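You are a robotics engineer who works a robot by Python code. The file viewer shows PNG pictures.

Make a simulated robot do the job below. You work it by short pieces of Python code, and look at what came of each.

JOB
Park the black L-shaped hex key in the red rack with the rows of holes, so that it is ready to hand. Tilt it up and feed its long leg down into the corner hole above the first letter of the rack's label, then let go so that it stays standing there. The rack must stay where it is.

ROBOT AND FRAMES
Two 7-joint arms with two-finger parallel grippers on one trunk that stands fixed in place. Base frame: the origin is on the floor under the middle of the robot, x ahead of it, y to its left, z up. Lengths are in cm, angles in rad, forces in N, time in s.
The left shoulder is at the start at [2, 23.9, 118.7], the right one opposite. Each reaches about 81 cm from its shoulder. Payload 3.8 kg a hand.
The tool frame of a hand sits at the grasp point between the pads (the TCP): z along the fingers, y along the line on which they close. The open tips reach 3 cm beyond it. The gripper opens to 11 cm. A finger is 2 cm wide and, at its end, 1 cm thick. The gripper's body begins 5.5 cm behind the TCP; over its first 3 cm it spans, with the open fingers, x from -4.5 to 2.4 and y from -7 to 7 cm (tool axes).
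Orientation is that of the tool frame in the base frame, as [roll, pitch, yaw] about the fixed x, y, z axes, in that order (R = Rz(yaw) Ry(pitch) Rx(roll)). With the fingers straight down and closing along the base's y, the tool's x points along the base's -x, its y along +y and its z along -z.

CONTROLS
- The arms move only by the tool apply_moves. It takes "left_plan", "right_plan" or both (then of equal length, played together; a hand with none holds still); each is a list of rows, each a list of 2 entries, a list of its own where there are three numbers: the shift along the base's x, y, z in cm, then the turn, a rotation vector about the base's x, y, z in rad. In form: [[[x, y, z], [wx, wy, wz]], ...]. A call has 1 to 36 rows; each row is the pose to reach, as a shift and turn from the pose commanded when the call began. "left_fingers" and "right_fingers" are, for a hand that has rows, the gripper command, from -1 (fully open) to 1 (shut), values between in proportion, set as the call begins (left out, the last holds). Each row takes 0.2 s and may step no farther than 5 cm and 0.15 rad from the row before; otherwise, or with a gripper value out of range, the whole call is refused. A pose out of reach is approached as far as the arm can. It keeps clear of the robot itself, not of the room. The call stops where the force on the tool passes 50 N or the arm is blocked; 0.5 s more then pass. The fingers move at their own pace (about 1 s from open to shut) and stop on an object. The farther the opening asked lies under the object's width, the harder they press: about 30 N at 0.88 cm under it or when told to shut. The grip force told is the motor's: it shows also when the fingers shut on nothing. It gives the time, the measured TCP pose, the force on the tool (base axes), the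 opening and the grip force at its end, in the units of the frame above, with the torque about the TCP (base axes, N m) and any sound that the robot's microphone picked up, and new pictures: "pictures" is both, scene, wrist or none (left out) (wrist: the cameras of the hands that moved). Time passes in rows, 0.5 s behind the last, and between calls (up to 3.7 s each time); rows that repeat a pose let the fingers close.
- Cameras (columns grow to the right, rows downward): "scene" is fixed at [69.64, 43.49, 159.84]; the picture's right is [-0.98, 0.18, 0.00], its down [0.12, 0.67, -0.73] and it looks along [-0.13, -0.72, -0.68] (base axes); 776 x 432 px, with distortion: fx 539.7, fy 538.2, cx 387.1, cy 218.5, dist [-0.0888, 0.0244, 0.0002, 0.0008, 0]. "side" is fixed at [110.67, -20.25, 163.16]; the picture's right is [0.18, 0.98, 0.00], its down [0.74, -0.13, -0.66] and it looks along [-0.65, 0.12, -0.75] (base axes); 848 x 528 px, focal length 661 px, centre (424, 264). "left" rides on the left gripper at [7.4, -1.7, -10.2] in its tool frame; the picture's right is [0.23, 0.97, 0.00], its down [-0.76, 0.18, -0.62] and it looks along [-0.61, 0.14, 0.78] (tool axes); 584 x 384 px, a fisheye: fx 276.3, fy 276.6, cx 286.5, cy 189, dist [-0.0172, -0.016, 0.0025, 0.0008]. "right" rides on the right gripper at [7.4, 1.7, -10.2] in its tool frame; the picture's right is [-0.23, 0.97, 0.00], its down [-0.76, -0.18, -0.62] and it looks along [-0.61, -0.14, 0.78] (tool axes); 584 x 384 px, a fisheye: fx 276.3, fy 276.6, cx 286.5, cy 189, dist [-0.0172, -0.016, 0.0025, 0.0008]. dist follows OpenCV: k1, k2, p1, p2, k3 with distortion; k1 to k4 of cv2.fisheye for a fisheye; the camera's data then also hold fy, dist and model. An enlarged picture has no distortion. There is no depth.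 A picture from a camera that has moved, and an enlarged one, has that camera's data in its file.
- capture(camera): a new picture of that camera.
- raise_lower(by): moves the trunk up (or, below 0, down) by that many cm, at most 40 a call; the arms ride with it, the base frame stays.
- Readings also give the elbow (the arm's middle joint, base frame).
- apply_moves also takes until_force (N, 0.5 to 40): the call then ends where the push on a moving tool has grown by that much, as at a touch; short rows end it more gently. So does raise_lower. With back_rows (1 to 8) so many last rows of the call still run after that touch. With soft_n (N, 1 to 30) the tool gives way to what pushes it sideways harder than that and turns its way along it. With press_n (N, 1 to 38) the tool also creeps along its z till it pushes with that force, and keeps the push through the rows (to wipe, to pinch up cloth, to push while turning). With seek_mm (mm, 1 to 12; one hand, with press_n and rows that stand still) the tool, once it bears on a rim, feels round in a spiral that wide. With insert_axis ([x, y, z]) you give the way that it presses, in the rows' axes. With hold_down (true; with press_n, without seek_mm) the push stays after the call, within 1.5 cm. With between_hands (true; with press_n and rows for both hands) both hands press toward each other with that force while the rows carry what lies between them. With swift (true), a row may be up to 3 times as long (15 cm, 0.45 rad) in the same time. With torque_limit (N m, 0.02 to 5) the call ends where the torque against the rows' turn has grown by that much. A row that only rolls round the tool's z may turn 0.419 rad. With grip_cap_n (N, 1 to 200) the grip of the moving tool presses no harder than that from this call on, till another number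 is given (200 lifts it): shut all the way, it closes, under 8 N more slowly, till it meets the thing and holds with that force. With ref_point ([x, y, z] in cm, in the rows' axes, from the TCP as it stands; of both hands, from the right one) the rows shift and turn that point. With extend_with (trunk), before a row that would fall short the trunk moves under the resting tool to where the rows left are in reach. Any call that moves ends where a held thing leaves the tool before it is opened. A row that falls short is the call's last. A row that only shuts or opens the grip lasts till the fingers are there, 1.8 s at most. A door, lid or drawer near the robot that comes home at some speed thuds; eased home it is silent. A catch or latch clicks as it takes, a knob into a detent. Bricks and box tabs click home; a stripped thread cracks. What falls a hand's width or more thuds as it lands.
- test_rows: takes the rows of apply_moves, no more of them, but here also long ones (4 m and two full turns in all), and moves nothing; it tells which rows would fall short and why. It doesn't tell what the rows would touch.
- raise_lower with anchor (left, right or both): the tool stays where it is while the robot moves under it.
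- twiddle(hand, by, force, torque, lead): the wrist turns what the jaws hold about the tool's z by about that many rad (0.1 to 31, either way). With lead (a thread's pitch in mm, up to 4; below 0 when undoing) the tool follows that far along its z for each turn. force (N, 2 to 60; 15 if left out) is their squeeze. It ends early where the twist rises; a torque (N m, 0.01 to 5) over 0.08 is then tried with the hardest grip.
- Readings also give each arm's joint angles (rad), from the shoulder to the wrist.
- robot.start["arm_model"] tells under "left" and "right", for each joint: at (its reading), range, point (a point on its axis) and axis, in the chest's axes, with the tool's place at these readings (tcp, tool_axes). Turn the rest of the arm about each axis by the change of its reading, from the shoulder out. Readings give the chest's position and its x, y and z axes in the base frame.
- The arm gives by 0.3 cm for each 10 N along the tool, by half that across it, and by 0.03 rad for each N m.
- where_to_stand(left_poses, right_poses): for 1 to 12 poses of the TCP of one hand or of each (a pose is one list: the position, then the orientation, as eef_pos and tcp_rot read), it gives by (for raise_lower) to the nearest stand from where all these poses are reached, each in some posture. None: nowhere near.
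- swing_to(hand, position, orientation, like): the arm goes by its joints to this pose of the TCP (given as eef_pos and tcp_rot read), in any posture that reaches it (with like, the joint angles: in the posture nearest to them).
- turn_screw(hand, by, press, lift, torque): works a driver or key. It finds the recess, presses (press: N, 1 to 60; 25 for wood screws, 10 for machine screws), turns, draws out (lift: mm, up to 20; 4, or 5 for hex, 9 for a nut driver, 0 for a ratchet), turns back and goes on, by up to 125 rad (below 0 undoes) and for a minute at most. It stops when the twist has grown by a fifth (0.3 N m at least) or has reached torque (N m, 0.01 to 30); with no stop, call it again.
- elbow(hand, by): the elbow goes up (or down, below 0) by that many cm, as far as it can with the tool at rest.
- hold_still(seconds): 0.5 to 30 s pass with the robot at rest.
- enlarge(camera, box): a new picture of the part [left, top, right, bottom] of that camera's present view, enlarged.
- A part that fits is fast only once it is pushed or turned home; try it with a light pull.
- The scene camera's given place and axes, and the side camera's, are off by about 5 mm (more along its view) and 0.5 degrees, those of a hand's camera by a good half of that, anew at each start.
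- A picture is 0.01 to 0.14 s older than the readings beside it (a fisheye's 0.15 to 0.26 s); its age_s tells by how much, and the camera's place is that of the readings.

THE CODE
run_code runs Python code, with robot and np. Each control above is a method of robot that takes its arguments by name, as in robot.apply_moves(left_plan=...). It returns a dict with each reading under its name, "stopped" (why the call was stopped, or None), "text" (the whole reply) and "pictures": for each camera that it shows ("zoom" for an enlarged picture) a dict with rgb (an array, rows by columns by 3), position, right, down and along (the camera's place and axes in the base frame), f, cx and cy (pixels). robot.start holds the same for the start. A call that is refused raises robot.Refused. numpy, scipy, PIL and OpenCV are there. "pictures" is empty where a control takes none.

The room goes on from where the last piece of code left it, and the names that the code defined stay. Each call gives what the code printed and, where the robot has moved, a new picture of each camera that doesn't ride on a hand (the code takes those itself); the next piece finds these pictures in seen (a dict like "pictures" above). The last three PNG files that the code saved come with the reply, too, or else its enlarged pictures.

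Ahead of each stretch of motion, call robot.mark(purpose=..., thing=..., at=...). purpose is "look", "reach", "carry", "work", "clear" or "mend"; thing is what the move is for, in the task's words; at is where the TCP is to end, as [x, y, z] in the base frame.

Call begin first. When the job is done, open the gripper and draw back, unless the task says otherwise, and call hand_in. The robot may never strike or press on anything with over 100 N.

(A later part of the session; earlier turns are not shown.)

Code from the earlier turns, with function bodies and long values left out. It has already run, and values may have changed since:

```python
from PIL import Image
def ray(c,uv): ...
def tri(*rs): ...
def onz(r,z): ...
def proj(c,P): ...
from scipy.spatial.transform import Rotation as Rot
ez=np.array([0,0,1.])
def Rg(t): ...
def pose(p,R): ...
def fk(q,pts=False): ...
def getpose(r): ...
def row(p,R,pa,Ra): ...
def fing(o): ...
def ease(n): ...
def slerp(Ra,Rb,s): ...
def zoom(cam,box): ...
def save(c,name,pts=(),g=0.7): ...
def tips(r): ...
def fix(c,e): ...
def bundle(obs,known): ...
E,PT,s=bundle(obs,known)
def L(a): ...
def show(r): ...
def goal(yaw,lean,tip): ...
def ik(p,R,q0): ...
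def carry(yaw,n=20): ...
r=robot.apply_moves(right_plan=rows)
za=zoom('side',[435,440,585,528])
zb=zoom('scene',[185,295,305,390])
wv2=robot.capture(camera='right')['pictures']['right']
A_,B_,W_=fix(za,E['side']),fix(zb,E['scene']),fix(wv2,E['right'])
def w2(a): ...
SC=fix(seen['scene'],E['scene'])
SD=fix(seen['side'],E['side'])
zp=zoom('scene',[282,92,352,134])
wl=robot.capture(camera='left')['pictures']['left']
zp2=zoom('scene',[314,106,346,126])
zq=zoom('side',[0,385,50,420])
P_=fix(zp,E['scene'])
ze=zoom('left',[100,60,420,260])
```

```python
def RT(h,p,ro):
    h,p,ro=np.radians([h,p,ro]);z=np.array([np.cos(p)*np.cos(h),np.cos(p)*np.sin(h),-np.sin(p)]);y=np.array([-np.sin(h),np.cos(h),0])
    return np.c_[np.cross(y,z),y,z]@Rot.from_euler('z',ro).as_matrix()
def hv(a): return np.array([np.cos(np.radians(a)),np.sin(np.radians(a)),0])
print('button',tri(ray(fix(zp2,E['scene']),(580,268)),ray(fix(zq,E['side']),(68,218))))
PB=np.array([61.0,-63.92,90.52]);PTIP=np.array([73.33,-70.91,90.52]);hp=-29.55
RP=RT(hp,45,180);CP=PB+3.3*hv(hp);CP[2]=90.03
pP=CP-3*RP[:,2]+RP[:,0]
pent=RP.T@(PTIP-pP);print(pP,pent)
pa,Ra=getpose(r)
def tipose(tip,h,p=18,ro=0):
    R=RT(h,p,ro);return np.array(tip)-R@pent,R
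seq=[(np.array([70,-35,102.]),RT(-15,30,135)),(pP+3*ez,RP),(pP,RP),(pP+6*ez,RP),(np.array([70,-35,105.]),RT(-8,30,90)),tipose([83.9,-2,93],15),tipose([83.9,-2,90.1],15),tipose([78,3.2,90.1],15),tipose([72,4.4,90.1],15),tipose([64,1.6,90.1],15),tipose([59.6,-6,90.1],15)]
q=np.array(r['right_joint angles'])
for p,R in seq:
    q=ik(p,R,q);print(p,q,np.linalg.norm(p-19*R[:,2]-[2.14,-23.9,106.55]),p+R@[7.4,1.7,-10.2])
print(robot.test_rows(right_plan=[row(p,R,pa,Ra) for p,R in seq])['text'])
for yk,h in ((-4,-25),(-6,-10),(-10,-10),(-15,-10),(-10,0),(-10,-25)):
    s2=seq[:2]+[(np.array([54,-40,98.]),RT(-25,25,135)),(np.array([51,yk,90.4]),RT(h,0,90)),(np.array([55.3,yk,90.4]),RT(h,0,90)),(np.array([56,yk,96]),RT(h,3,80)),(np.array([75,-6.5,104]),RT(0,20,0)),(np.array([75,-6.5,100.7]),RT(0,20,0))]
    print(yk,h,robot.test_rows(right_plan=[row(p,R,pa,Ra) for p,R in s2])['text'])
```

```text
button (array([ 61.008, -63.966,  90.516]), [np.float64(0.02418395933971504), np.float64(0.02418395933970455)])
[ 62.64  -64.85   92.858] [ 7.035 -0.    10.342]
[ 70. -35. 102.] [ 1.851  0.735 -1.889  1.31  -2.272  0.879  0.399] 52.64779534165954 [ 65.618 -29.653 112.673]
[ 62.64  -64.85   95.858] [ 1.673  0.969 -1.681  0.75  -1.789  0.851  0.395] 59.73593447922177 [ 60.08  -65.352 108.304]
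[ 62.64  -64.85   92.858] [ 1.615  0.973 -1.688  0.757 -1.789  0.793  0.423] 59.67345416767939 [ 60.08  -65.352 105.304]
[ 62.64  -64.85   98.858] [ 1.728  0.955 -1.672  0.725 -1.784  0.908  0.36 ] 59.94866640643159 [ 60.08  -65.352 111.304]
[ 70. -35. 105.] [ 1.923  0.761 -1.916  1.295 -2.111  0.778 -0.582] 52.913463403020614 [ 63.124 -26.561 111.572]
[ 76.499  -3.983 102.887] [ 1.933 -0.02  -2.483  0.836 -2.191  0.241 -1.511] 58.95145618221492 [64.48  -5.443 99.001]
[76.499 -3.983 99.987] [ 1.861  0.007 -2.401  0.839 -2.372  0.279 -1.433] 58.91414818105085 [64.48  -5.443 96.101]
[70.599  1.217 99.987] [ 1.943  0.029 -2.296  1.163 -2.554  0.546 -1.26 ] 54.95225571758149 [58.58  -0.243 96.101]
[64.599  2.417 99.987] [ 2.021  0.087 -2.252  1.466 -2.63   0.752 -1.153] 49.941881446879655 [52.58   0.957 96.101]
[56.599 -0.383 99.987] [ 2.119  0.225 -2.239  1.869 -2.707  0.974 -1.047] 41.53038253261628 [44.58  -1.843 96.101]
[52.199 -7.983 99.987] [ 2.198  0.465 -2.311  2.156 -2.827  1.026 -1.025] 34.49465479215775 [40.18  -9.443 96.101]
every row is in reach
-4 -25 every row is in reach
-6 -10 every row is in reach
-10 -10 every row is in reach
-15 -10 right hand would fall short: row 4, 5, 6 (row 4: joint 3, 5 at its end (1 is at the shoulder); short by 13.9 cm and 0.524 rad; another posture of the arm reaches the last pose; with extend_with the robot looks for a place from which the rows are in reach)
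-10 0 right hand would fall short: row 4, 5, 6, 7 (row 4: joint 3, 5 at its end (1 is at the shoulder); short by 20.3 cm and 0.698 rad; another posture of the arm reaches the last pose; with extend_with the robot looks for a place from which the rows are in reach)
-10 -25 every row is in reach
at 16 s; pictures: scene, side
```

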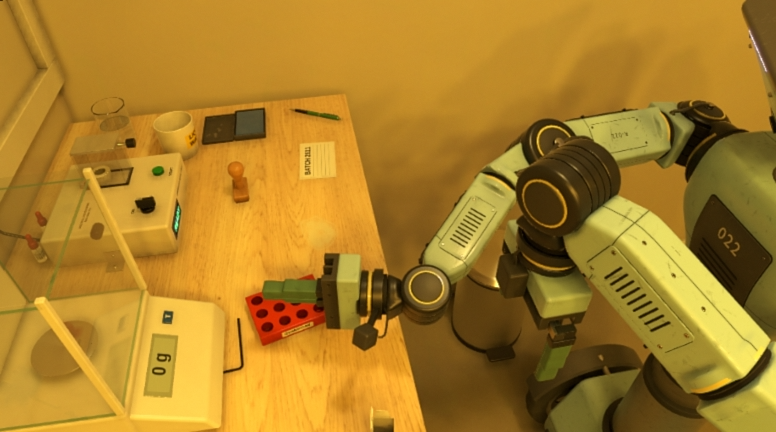

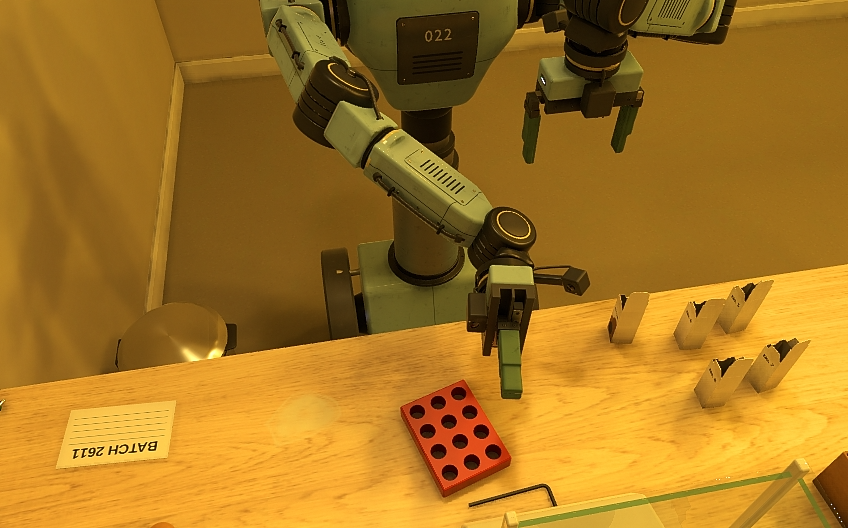

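```python
RP=RT(hp,36,180);CP=PB+3.6*hv(hp);CP[2]=90.0
pP=CP-3*RP[:,2]+RP[:,0]
tgt=pP+1.8*ez
rows=[]
for s in ease(21):
    p=pa+(tgt-pa)*s;p[2]=pa[2]+(tgt[2]-pa[2])*s**2.5
    rows.append(row(p,slerp(Ra,RP,s),pa,Ra))
tr=robot.test_rows(right_plan=rows)['text'];print(tr)
if 'every row' in tr:
    robot.mark(purpose='mend',thing='pen, to draw the dropped hex key back into reach',at=L(tgt))
    r=robot.apply_moves(right_plan=rows,right_fingers=fing(3.0))
    show(r);print(pose(tgt,RP))
    zb=zoom('scene',[282,70,382,140]);zc=zoom('right',[200,0,370,190])
    save(fix(zb,E['scene']),'b.png',tips(r)+[PB,PTIP]);save(fix(zc,E['right']),'c.png',tips(r)+[PB+k*hv(hp) for k in (0,3.6,7,10)]+[PTIP])
```

```text
every row is in reach
stopped: None t 20.2
right_eef_pos [62.55, -64.91, 94.42]
right_tcp_rot [3.141, -0.949, -0.514]
right_contact_force [-0.5, -0.3, 0.4]
right_moment [0.02, -0.03, 0.0]
right_opening 3.0
right_grip_force 0.2
right_joint angles [1.672, 1.068, -1.803, 0.958, -1.991, 0.644, 0.688]
right_elbow [19.95, -50.91, 107.98]
right joints allow a turn about the tool's z of [2.443, -3.665]
[62.53170789295807, -64.78836403499407, 94.37237275125236, 3.141592653589793, -0.9424777960769379, -0.5157447939643243]
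at 20 s; pictures: scene, side, b.png, c.png
```

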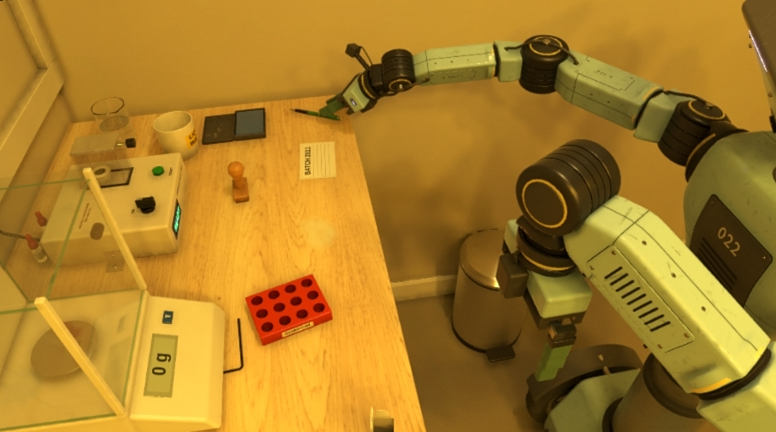

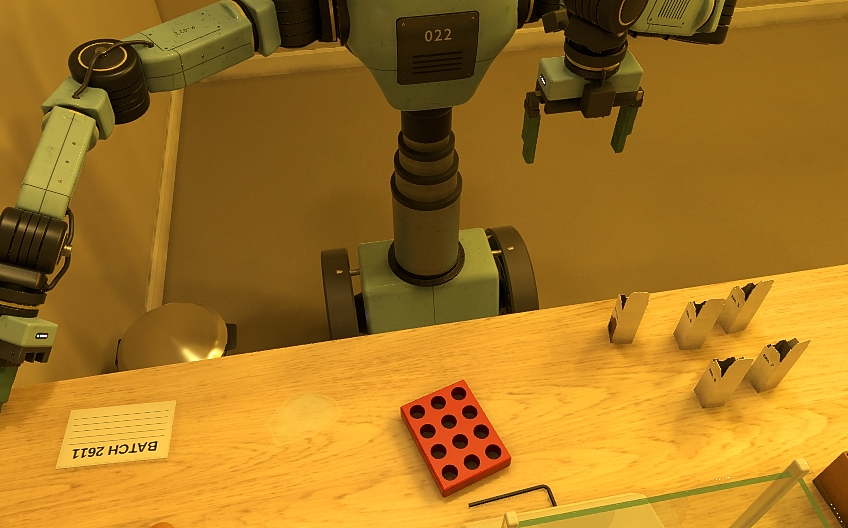

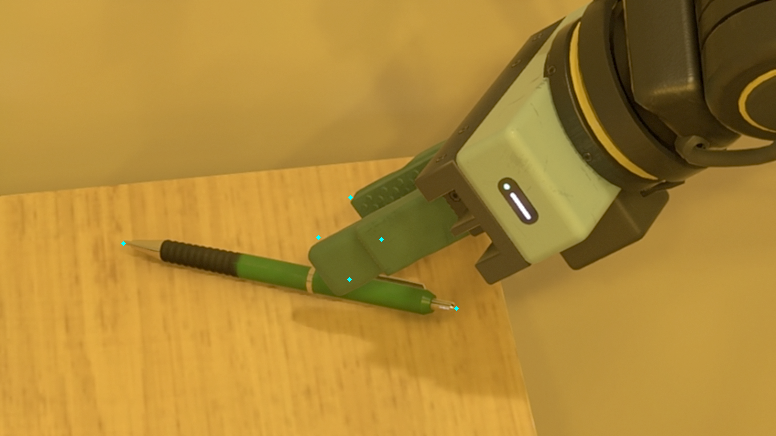

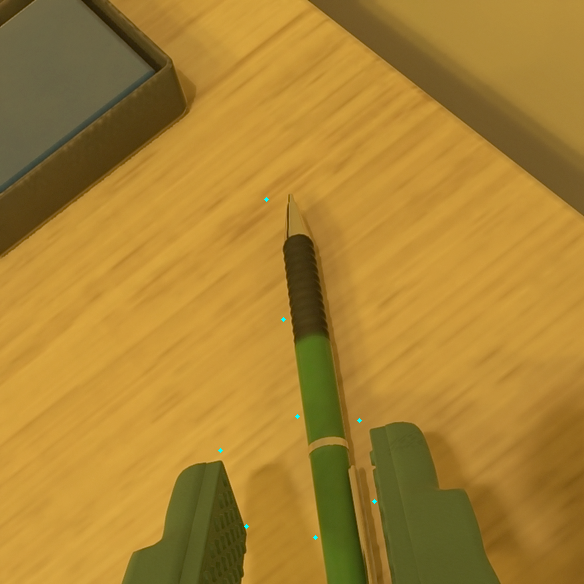

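```python
zc=zoom('right',[200,0,370,190]);W_=fix(zc,E['right']);zpen0=zc;r_pen0=r
pa,Ra=getpose(r)
a=onz(ray(W_,(291,195)),90.45);b=onz(ray(W_,(329,447)),90.45);print(a,b,np.degrees(np.arctan2(*(a-b)[[1,0]])))
print(tri(ray(W_,(291,195)),ray(P_,(98,176))),tri(ray(W_,(329,447)),ray(P_,(412,238))))
CP=b+0.3*hv(hp)-0.08*Ra[:,1];CP[2]=90.0
pP=CP-3*Ra[:,2]+Ra[:,0];d=pP-pa;print(d,pP)
robot.mark(purpose='mend',thing='pen, to draw the dropped hex key back into reach',at=L(pP))
rows=[]
for s,sz in ((.15,.06),(.3,.14),(.45,.24),(.6,.36),(.74,.5),(.86,.66),(.95,.84),(1,1)):
    rows.append([L([d[0]*s,d[1]*s,(d[2]+0.2)*sz]),[0,0,0]])
rows+=[[L(d+(0.2-0.07*k)*ez),[0,0,0]] for k in range(1,11)]
r=robot.apply_moves(right_plan=rows,until_force=2.5)
show(r)
zb=zoom('scene',[282,85,352,135]);zc=zoom('right',[200,20,370,210])
save(fix(zb,E['scene']),'b.png',tips(r));save(fix(zc,E['right']),'c.png',tips(r))
```

```text
[ 72.939 -71.537  90.45 ] [ 65.853 -67.456  90.45 ] -29.938314955700367
(array([ 73.355, -71.741,  90.012]), [np.float64(0.004261795066892468), np.float64(0.004261795066891109)]) (array([ 66.164, -67.581,  90.011]), [np.float64(0.09550138088166178), np.float64(0.09550138088166005)])
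[ 1.988 -1.711 -1.86 ] [ 64.538 -66.621  92.56 ]
stopped: stopped in row 13 (right hand): the force on the tool changed by as much as was asked; the commanded pose now lies on the row's line, as far along as the tool got t 23.3
right_eef_pos [64.52, -66.58, 92.6]
right_tcp_rot [3.139, -0.949, -0.513]
right_contact_force [0.5, 0.2, 0.0]
right_moment [-0.01, 0.01, 0.0]
right_opening 3.0
right_grip_force 0.1
right_joint angles [1.581, 0.941, -1.754, 0.677, -1.806, 0.564, 0.464]
right_elbow [23.34, -48.23, 106.34]
right joints allow a turn about the tool's z of [2.618, -3.491]
at 23 s; pictures: scene, side, b.png, c.png
```

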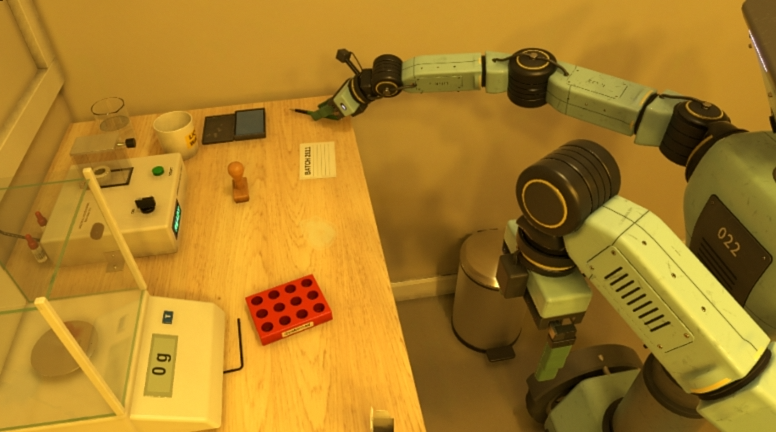

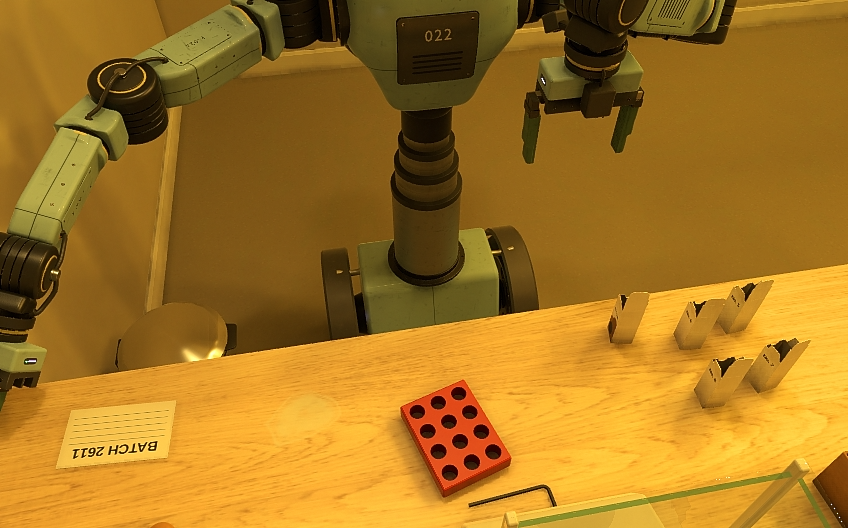

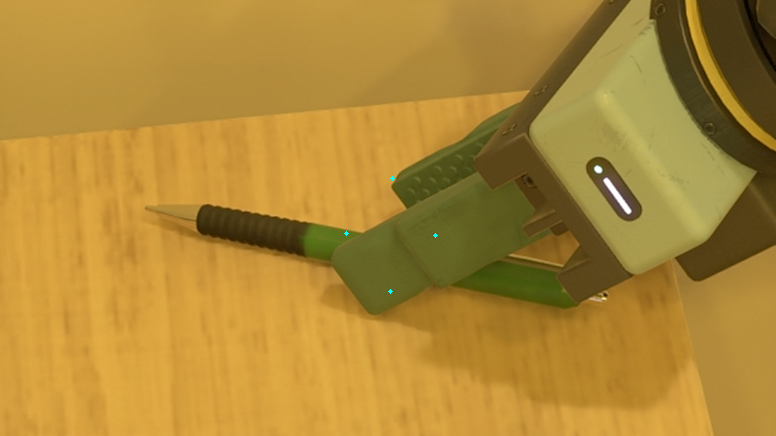

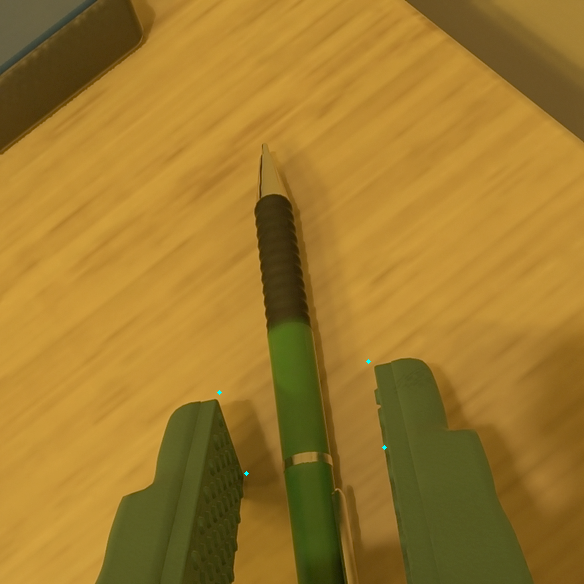

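```python
zpen1=zc;r_pen=r
pa,Ra=getpose(r);d=np.array([-0.8,0.8,2.5])
robot.mark(purpose='mend',thing='pen, to draw the dropped hex key back into reach',at=L(pa+d))
r=robot.apply_moves(right_plan=[[[0,0,0],[0,0,0]]],right_fingers=1.0,grip_cap_n=15)
show(r)
zpen2=zoom('right',[200,20,370,210])
if 0.7<r['right_opening']<1.3:
    r=robot.apply_moves(right_plan=[[L(d*[s*s,s*s,s]),[0,0,0]] for s in ease(4)])
    show(r)
zpen3=zoom('right',[200,20,370,210])
Image.fromarray(np.hstack([z['rgb'][:,130:470] for z in (zpen1,zpen2,zpen3)])).save('c.png')
zb=zoom('scene',[282,75,362,130]);save(zb,'b.png')
```

```text
stopped: None t 24.4
left_mean force [0.12, 0.11, -0.08]
right_eef_pos [64.51, -66.59, 92.62]
right_tcp_rot [3.136, -0.942, -0.51]
right_contact_force [-0.2, 0.4, 1.2]
right_mean force [0.16, -0.15, 0.42]
right_moment [-0.01, 0.02, 0.01]
right_opening 1.07
right_grip_force 8.9
right_joint angles [1.581, 0.937, -1.752, 0.67, -1.799, 0.572, 0.454]
right_elbow [23.48, -48.46, 106.15]
right joints allow a turn about the tool's z of [2.618, -3.491]
stopped: None t 25.6
right_eef_pos [63.63, -65.79, 95.05]
right_tcp_rot [3.134, -0.942, -0.512]
right_contact_force [0.4, -0.6, -0.1]
right_moment [-0.01, -0.01, 0.01]
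right_opening 1.02
right_grip_force 16.1
right_joint angles [1.656, 1.004, -1.773, 0.819, -1.895, 0.639, 0.559]
right_elbow [21.44, -49.49, 107.84]
right joints allow a turn about the tool's z of [2.443, -3.491]
at 26 s; pictures: scene, side, c.png, b.png
```

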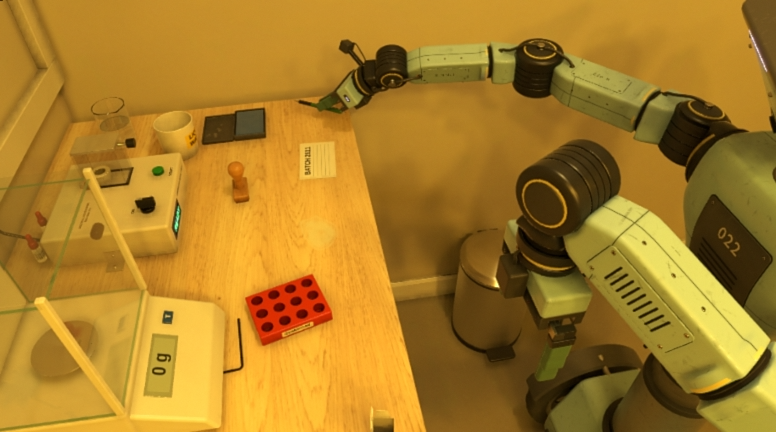

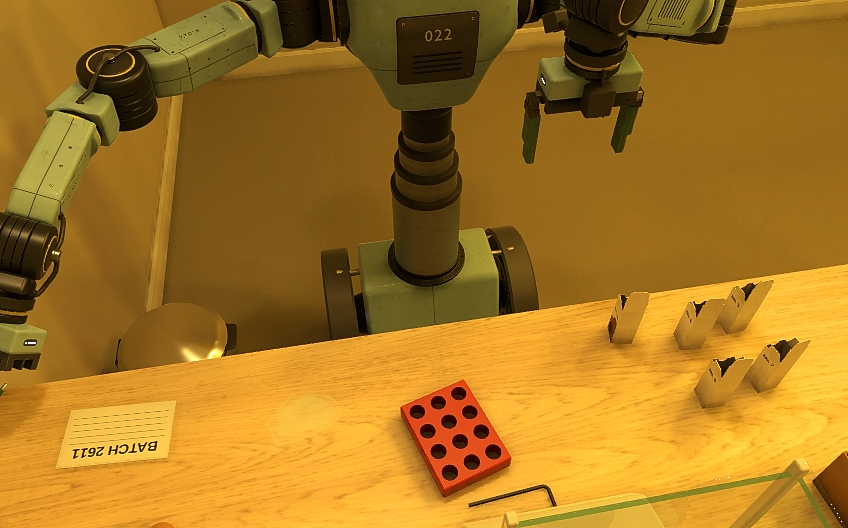

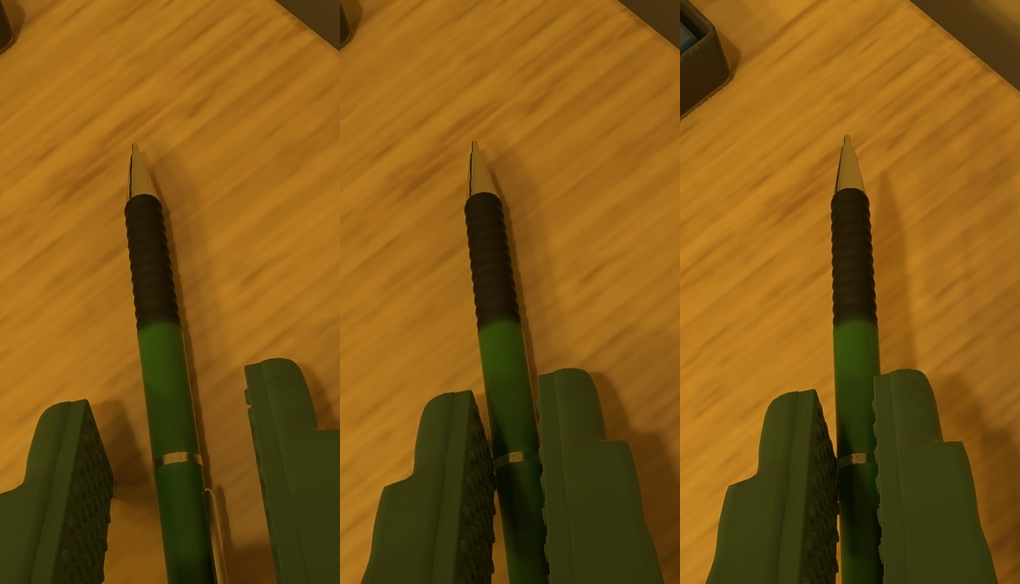

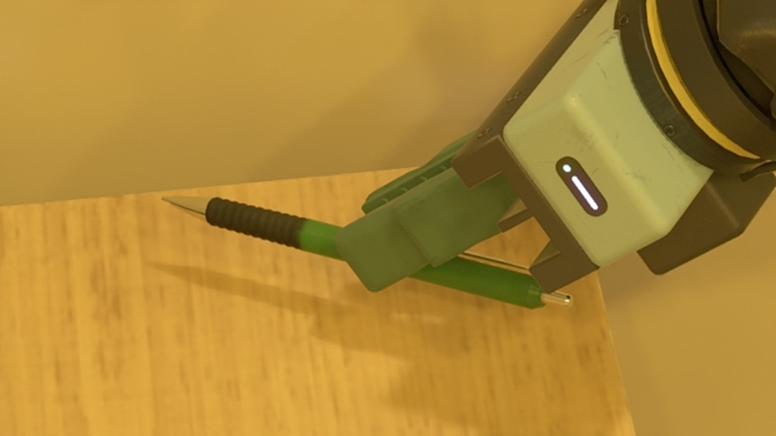

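```python
zf1=zoom('right',[255,125,325,195])
r=robot.hold_still(seconds=2.0);show(r)
zpen4=zoom('right',[200,20,370,210]);zf2=zoom('right',[255,125,325,195])
Image.fromarray(np.hstack([z['rgb'][:,130:470] for z in (zpen3,zpen4)])).save('c.png')
Image.fromarray((255*(np.hstack([z['rgb'] for z in (zf1,zf2)])/255.)**.55).astype(np.uint8)).save('a.png')
zb=zoom('scene',[282,75,362,130]);save(zb,'b.png')
```

```text
stopped: None t 27.6
left_mean force [-0.17, 0.06, 0.35]
right_eef_pos [63.67, -65.75, 95.06]
right_tcp_rot [3.137, -0.942, -0.511]
right_contact_force [-0.2, 0.4, -0.2]
right_mean force [0.19, -0.09, -0.17]
right_moment [0.02, -0.01, -0.02]
right_opening 1.01
right_grip_force 15.7
right_joint angles [1.655, 1.004, -1.773, 0.817, -1.894, 0.639, 0.557]
right_elbow [21.44, -49.49, 107.84]
at 28 s; pictures: scene, side, c.png, a.png, b.png
```

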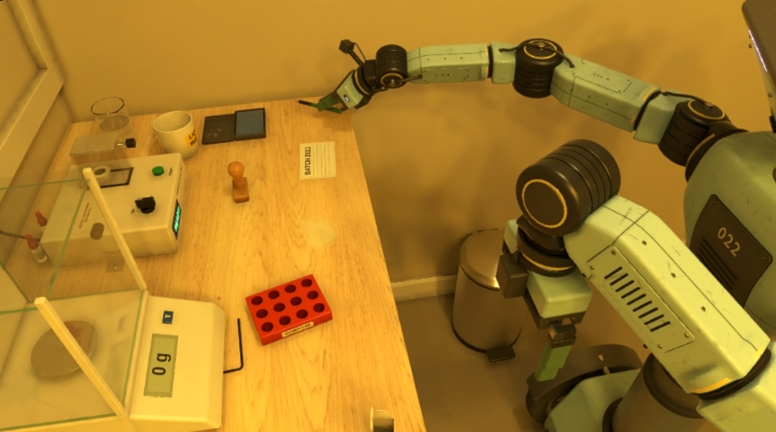

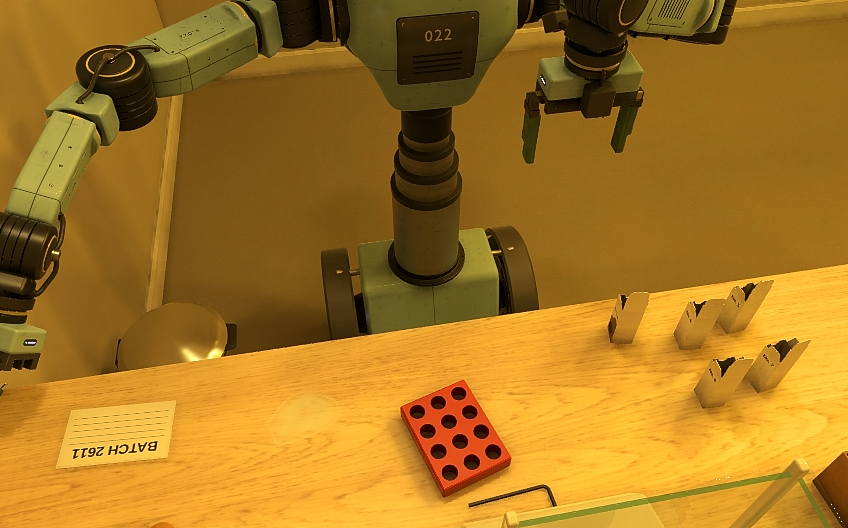

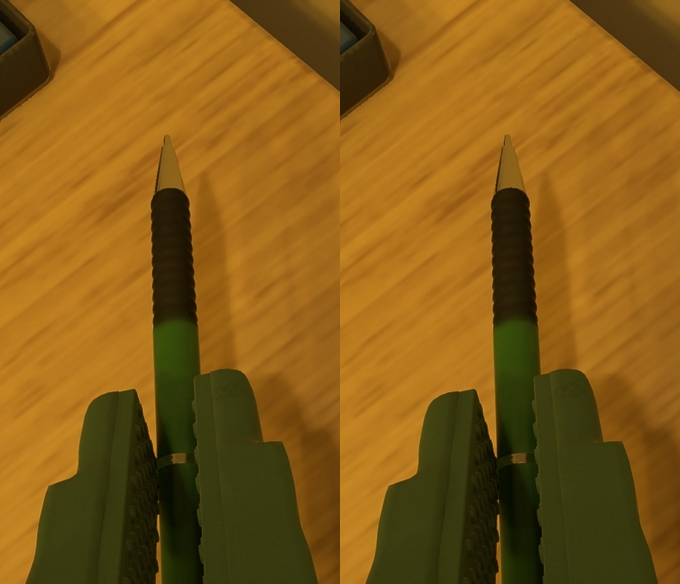

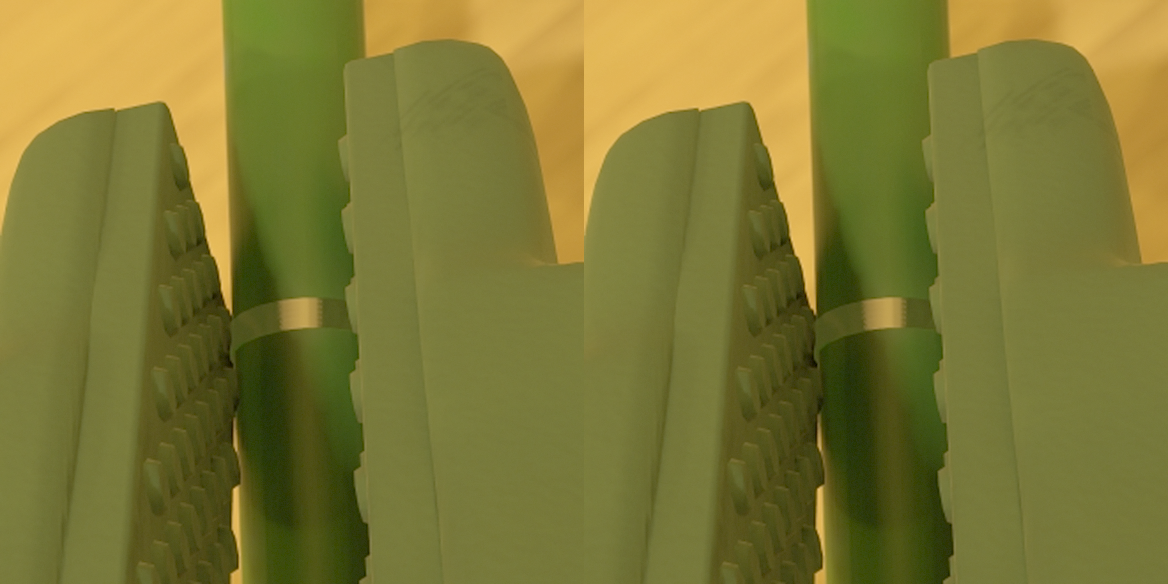

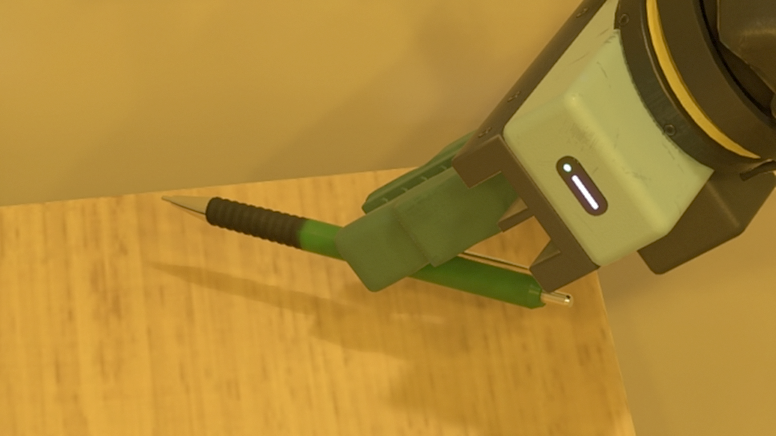

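```python
pp,Rp=getpose(r_pen);pa,Ra=getpose(r)
W1=fix(zpen1,E['right']);W4=fix(zpen4,E['right'])
t1=onz(ray(W1,(264,144)),90.52);g1=onz(ray(W1,(309,466)),90.52)
ring_t=Rp.T@(g1-pp);print(Rp.T@(t1-pp),ring_t,np.linalg.norm(t1-g1))
o,dd=ray(W4,(297,135));ot=Ra.T@(o-pa);dt=Ra.T@dd
t3=tri((o,dd),ray(fix(zb,E['scene']),(163,197)));print(t3,Ra.T@(t3[0]-pa))
ks=np.linspace(15,25,1001);k=ks[np.argmin([abs(np.linalg.norm(ot+k*dt-ring_t)-8.15) for k in ks])]
pent=ot+k*dt;print(pent)
B2=np.array([83.32,-1.19,90.21]);U2=hv(-85.3);S2=hv(4.7)
start=B2+1.3*U2+1.2*S2;start[2]=90.12
def tipose(tip,h=9,p=23,ro=22):
    R=RT(h,p,ro);return np.array(tip)-R@pent,R
p2,R2=tipose(start)
print(start,p2,'cam',p2+R2@[8.2,1.9,-11.2],'pen dir',R2@(pent-ring_t)/8.15,np.linalg.norm(p2-19*R2[:,2]-[2.14,-23.9,106.55]))
Ta=pa+Ra@pent;Tb=start+1.6*ez
path=[]
Rerr=Ra@RT(hp,36,180).T
for s in ease(32):
    R=slerp(Rerr,np.eye(3),s)@RT(hp+(9-hp)*s,36-13*s,180-158*s)
    pe=p2+1.6*ez
    p=pa+(pe-pa)*s
    p[2]=Ta[2]+(Tb[2]-Ta[2])*s+4.5*s**0.5*(1-s**24)-(R@pent)[2]
    path.append((p,R))
for p,R in path[1::2]: print(p,'tip',p+R@pent,'cam',p+R@[8.2,1.9,-11.2])
rows=[row(p,R,pa,Ra) for p,R in path]
print(robot.test_rows(right_plan=rows+[row(p2,R2,pa,Ra)])['text'])
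```

```text
[ 4.042 -0.023  9.211] [-0.781 -0.062  2.481] 8.279011914523553
(array([ 72.021, -71.335,  92.696]), [np.float64(0.056405286041820685), np.float64(0.05640528604179526)]) [3.979 0.744 9.494]
[4.127 0.769 8.938]
[84.622 -2.387 90.12 ] [78.215 -5.689 96.87 ] cam [64.617 -2.949 94.903] pen dir [ 0.469  0.398 -0.788] 60.84475128936463
[ 63.833 -65.075  95.479] tip [ 71.976 -70.339  93.604] cam [ 59.348 -64.425 108.736]
[ 64.295 -63.169  95.789] tip [ 72.751 -67.951  94.014] cam [ 60.11  -61.958 109.105]
[ 65.012 -60.207  96.047] tip [ 73.888 -64.201  94.378] cam [ 61.18  -58.057 109.351]
[ 65.943 -56.365  96.326] tip [ 75.235 -59.287  94.699] cam [ 62.344 -52.919 109.42 ]
[ 67.043 -51.82   96.694] tip [ 76.632 -53.448  94.98 ] cam [ 63.379 -46.819 109.258]
[ 68.272 -46.746  97.204] tip [ 77.944 -46.971  95.224] cam [ 64.105 -40.127 108.827]
[ 69.586 -41.321  97.874] tip [ 79.087 -40.179  95.434] cam [ 64.43  -33.278 108.122]
[ 70.942 -35.72   98.683] tip [ 80.037 -33.399  95.613] cam [ 64.387 -26.713 107.179]
[ 72.299 -30.118  99.571] tip [ 80.832 -26.921  95.765] cam [ 64.111 -20.794 106.075]
[ 73.613 -24.693 100.456] tip [ 81.537 -20.967  95.89 ] cam [ 63.795 -15.746 104.912]
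[ 74.842 -19.619 101.252] tip [ 82.213 -15.688  95.987] cam [ 63.607 -11.641 103.789]
[ 75.942 -15.074 101.849] tip [ 82.885 -11.178  96.006] cam [ 63.637  -8.435 102.745]
[ 76.873 -11.232 101.99 ] tip [83.53  -7.507 95.719] cam [ 63.869  -6.03  101.609]
[ 77.59   -8.27  101.199] tip [84.088 -4.749 94.649] cam [64.204 -4.335 99.927]
[78.052 -6.364 99.5  ] tip [84.478 -3.001 92.798] cam [64.497 -3.304 97.707]
[78.215 -5.689 98.47 ] tip [84.622 -2.387 91.72 ] cam [64.617 -2.949 96.503]
every row is in reach
at 28 s; pictures: scene, side
```

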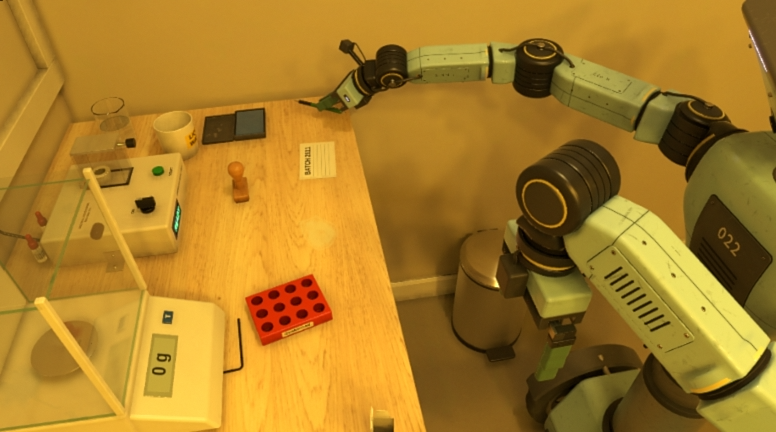

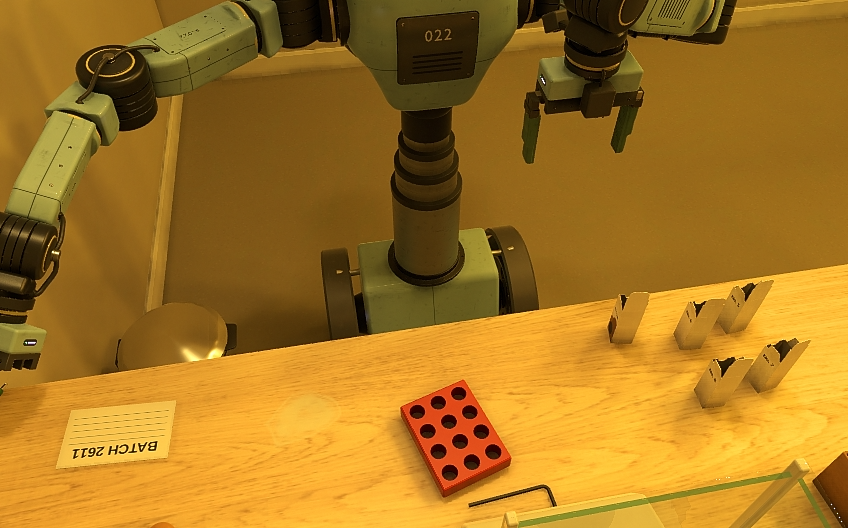

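```python
path=[(p-np.array([3.0*np.sin(np.pi*s),0,0]),R) for (p,R),s in zip(path,ease(32))]
rows=[row(p,R,pa,Ra) for p,R in path]
tr=robot.test_rows(right_plan=rows+[row(p2,R2,pa,Ra)])['text'];print(tr)
if 'every row' in tr:
    robot.mark(purpose='mend',thing='black L-shaped hex key, to be drawn back into reach with the pen',at=L(path[-1][0]))
    r=robot.apply_moves(right_plan=rows)
    show(r);print(pose(*path[-1]))
    pa,Ra=getpose(r)
    za=zoom('side',[470,448,590,528]);zb=zoom('scene',[200,315,290,385]);zc=zoom('right',[215,10,345,140])
    for c,n,e in((za,'a.png','side'),(zb,'b.png','scene'),(zc,'c.png','right')): save(fix(c,E[e]),n,[pa+Ra@pent,B2])
```

```text
every row is in reach
stopped: None t 34.7
right_eef_pos [78.27, -5.64, 98.39]
right_tcp_rot [2.42, 1.021, 2.499]
right_contact_force [-0.2, -0.9, -0.4]
right_moment [-0.01, -0.02, -0.01]
right_opening 1.01
right_grip_force 15.9
right_joint angles [1.714, -0.019, -2.138, 0.59, -1.957, 0.407, -1.707]
right_elbow [34.11, -20.71, 109.72]
right joints allow a turn about the tool's z of [5.236, -1.396]
[78.21497317016942, -5.689178141602113, 98.47006171828143, 2.4185205982723157, 1.0226217723034865, 2.4965471843877345]
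at 35 s; pictures: scene, side, a.png, b.png, c.png
```

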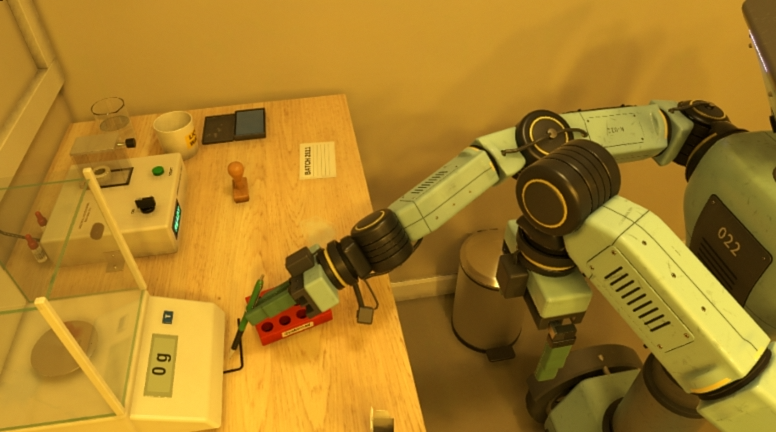

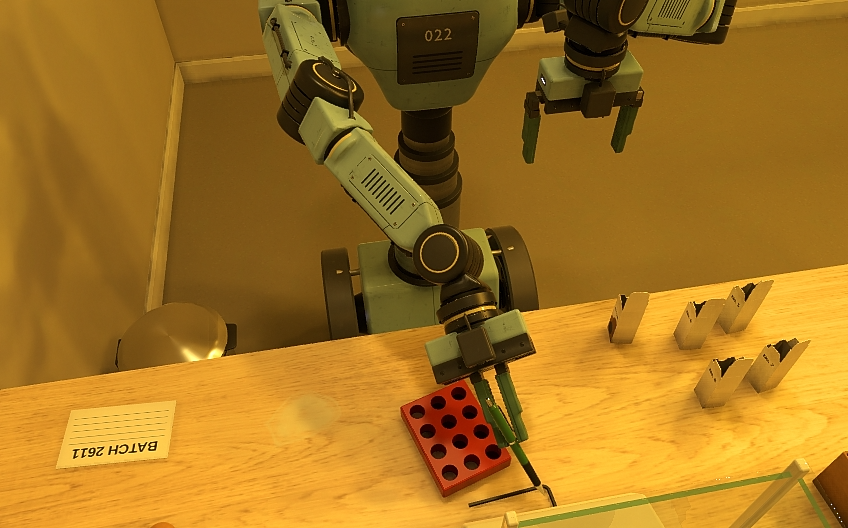

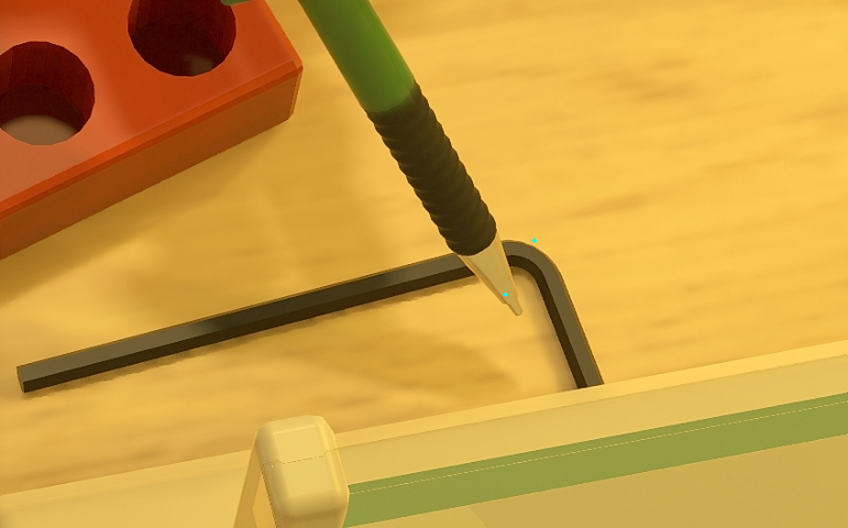

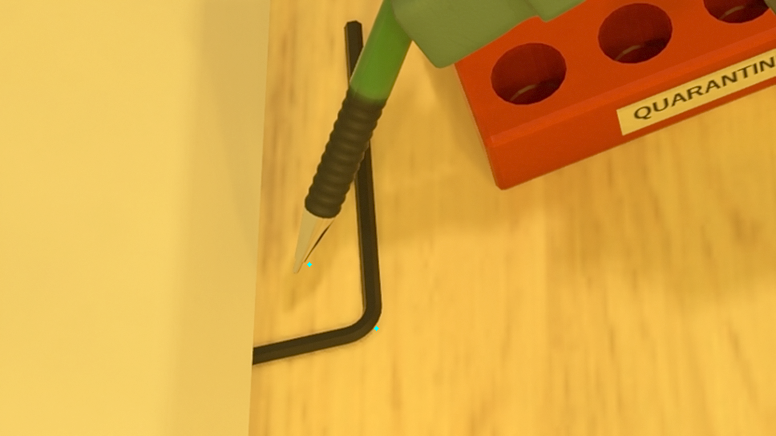

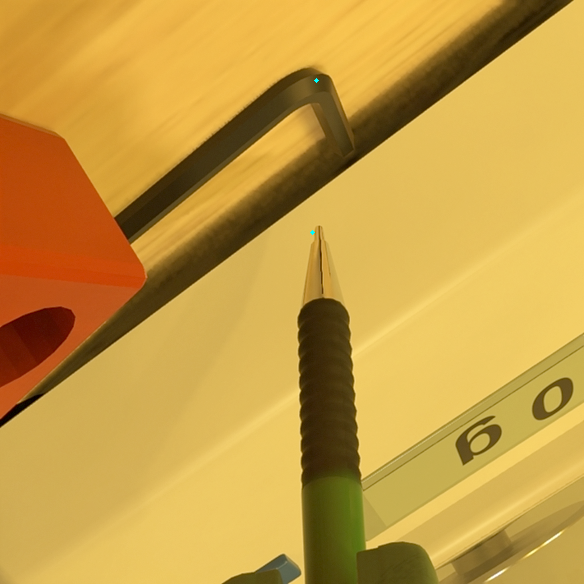

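```python
A_,B_,W_=fix(za,E['side']),fix(zb,E['scene']),fix(zc,E['right'])
tp=tri(ray(A_,(518,314)),ray(B_,(296,271)));tw=tri(ray(A_,(518,314)),ray(B_,(296,271)),ray(W_,(319,226)))
kb=tri(ray(A_,(534,262)),ray(B_,(366,323)));kw=tri(ray(A_,(534,262)),ray(B_,(366,323)),ray(W_,(316,88)))
print(tp,tw,kb,kw)
hgt=0.5*(tp[0][2]-kb[0][2]+tw[0][2]-kw[0][2])+0.2;print('height',hgt)
T0=np.r_[tw[0][:2],90.0+hgt];pent=Ra.T@(T0-pa);print(pent)
# path of the point: heading turns left all the way, so that the point stays in the bend
def arc(h0,h1,Lg,p0,n=200):
    P=[np.array(p0,float)]
    for k in range(n): P.append(P[-1]+hv(h0+(h1-h0)*(k+.5)/n)*Lg/n)
    return np.array(P)
def trail(P,th,ell):
    out=[]
    for a,b in zip(P[:-1],P[1:]):
        th+=np.degrees(np.cross(hv(th),b-a)[2]/ell);out.append(th)
    return out
c0=B2+0.5*U2+0.55*S2;c0[2]=90.12
PA=arc(122,265,33,c0)
for ell in (6.1,7.6):
    th=trail(PA,94.7,ell)
    for k in range(19,200,20): print(ell,PA[k+1][:2],round(th[k]),(PA[k+1]-8.7*hv(th[k]))[:2])
```

```text
(array([84.989, -2.205, 91.597]), [np.float64(0.02182408080263248), np.float64(0.021824080802636894)]) (array([84.98 , -2.189, 91.56 ]), [np.float64(0.014809061479739732), np.float64(0.046015228767206394), np.float64(0.040276770559560866)]) (array([83.621, -1.338, 90.203]), [np.float64(0.07178199140504427), np.float64(0.07178199140505102)]) (array([83.611, -1.291, 90.207]), [np.float64(0.07157461693099083), np.float64(0.0939818661109287), np.float64(0.07674182436502329)])
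height 1.5738424308139727
[4.085 0.88  9.27 ]
6.1 [81.831  0.909] 109 [84.674 -7.313]
6.1 [79.187  2.869] 123 [83.978 -4.393]
6.1 [76.141  4.116] 138 [82.579 -1.735]
6.1 [72.881  4.571] 152 [80.566  0.494]
6.1 [69.609  4.207] 166 [78.064  2.156]
6.1 [66.529  3.046] 181 [75.229  3.148]
6.1 [63.832  1.161] 195 [72.236  3.409]
6.1 [61.683 -1.333] 209 [69.272  2.922]
6.1 [60.217 -4.28 ] 224 [66.519  1.718]
6.1 [59.524 -7.498] 238 [64.15  -0.129]
7.6 [81.831  0.909] 107 [84.33  -7.424]
7.6 [79.187  2.869] 119 [83.46  -4.709]
7.6 [76.141  4.116] 133 [82.033 -2.285]
7.6 [72.881  4.571] 146 [80.109 -0.271]
7.6 [69.609  4.207] 160 [77.783  1.226]
7.6 [66.529  3.046] 174 [75.18   2.122]
7.6 [63.832  1.161] 188 [72.448  2.364]
7.6 [61.683 -1.333] 202 [69.745  1.937]
7.6 [60.217 -4.28 ] 216 [67.233  0.865]
7.6 [59.524 -7.498] 230 [65.062 -0.787]
at 35 s; pictures: none, as the robot has not moved
```

```python
Rerr=Ra@RT(9,23,22).T
def Rrake(f):
    a=min(f/0.45,1.);return Rerr@RT(9+6*a,23+15*a,22-12*a)
pts=[(T0+[-.08,0,-.4],0),(T0+[-.2,0,-.9],0),(np.r_[T0[:2]+[-.35,0],90.25],0),(np.r_[T0[:2]+[-.55,.1],90.11],0),(np.r_[T0[:2]+[-.8,.3],90.11],0),(np.r_[c0[:2],90.11],0)]
for k in (3,7,12,17,22,27,32,37,42,47,52,57,60): pts.append((np.r_[PA[k][:2],90.11],k/200))
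path=[(t-Rrake(f)@pent,Rrake(f)) for t,f in pts]
rows=[row(p,R,pa,Ra) for p,R in path]
tr=robot.test_rows(right_plan=rows)['text'];print(tr)
def box(c,P,w,h):
    x,y=proj(c,P);H_,W_=c['rgb'].shape[:2]
    x=min(max(x,w/2),W_-w/2);y=min(max(y,h/2),H_-h/2);return [x-w/2,y-h/2,x+w/2,y+h/2]
def look3(P,wb,pts=(),s=1.):
    global za,zb,zc,A_,B_,W_
    za=zoom('side',box(SD,P,140*s,90*s));zb=zoom('scene',box(SC,P,110*s,66*s));zc=zoom('right',wb)
    A_,B_,W_=fix(za,E['side']),fix(zb,E['scene']),fix(zc,E['right'])
    for c,n in((A_,'a.png'),(B_,'b.png'),(W_,'c.png')): save(c,n,pts)
if 'every row' in tr:
    robot.mark(purpose='mend',thing='black L-shaped hex key, drawn back into reach with the pen',at=L(path[-1][0]))
    r=robot.apply_moves(right_plan=rows)
    show(r);print(pose(*path[-1]));cmd=path[-1]
    pa,Ra=getpose(r)
    look3(PA[60]+[2.5,-2.5,0],[215,10,345,140],[pa+Ra@pent])
```

```text
every row is in reach
stopped: None t 38.7
right_eef_pos [70.84, 0.83, 98.37]
right_tcp_rot [2.778, 0.951, 2.932]
right_contact_force [0.7, -0.6, -0.8]
right_moment [-0.03, 0.01, 0.02]
right_opening 1.01
right_grip_force 15.6
right_joint angles [1.873, 0.016, -2.136, 0.979, -1.911, 0.607, -1.733]
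right_elbow [33.22, -22.05, 114.79]
right joints allow a turn about the tool's z of [5.411, -1.222]
[70.98837341109444, 1.0227603009829878, 98.31285544219212, 2.784998827759799, 0.9487937166987495, 2.940372285510636]
at 39 s; pictures: scene, side, a.png, b.png, c.png
```

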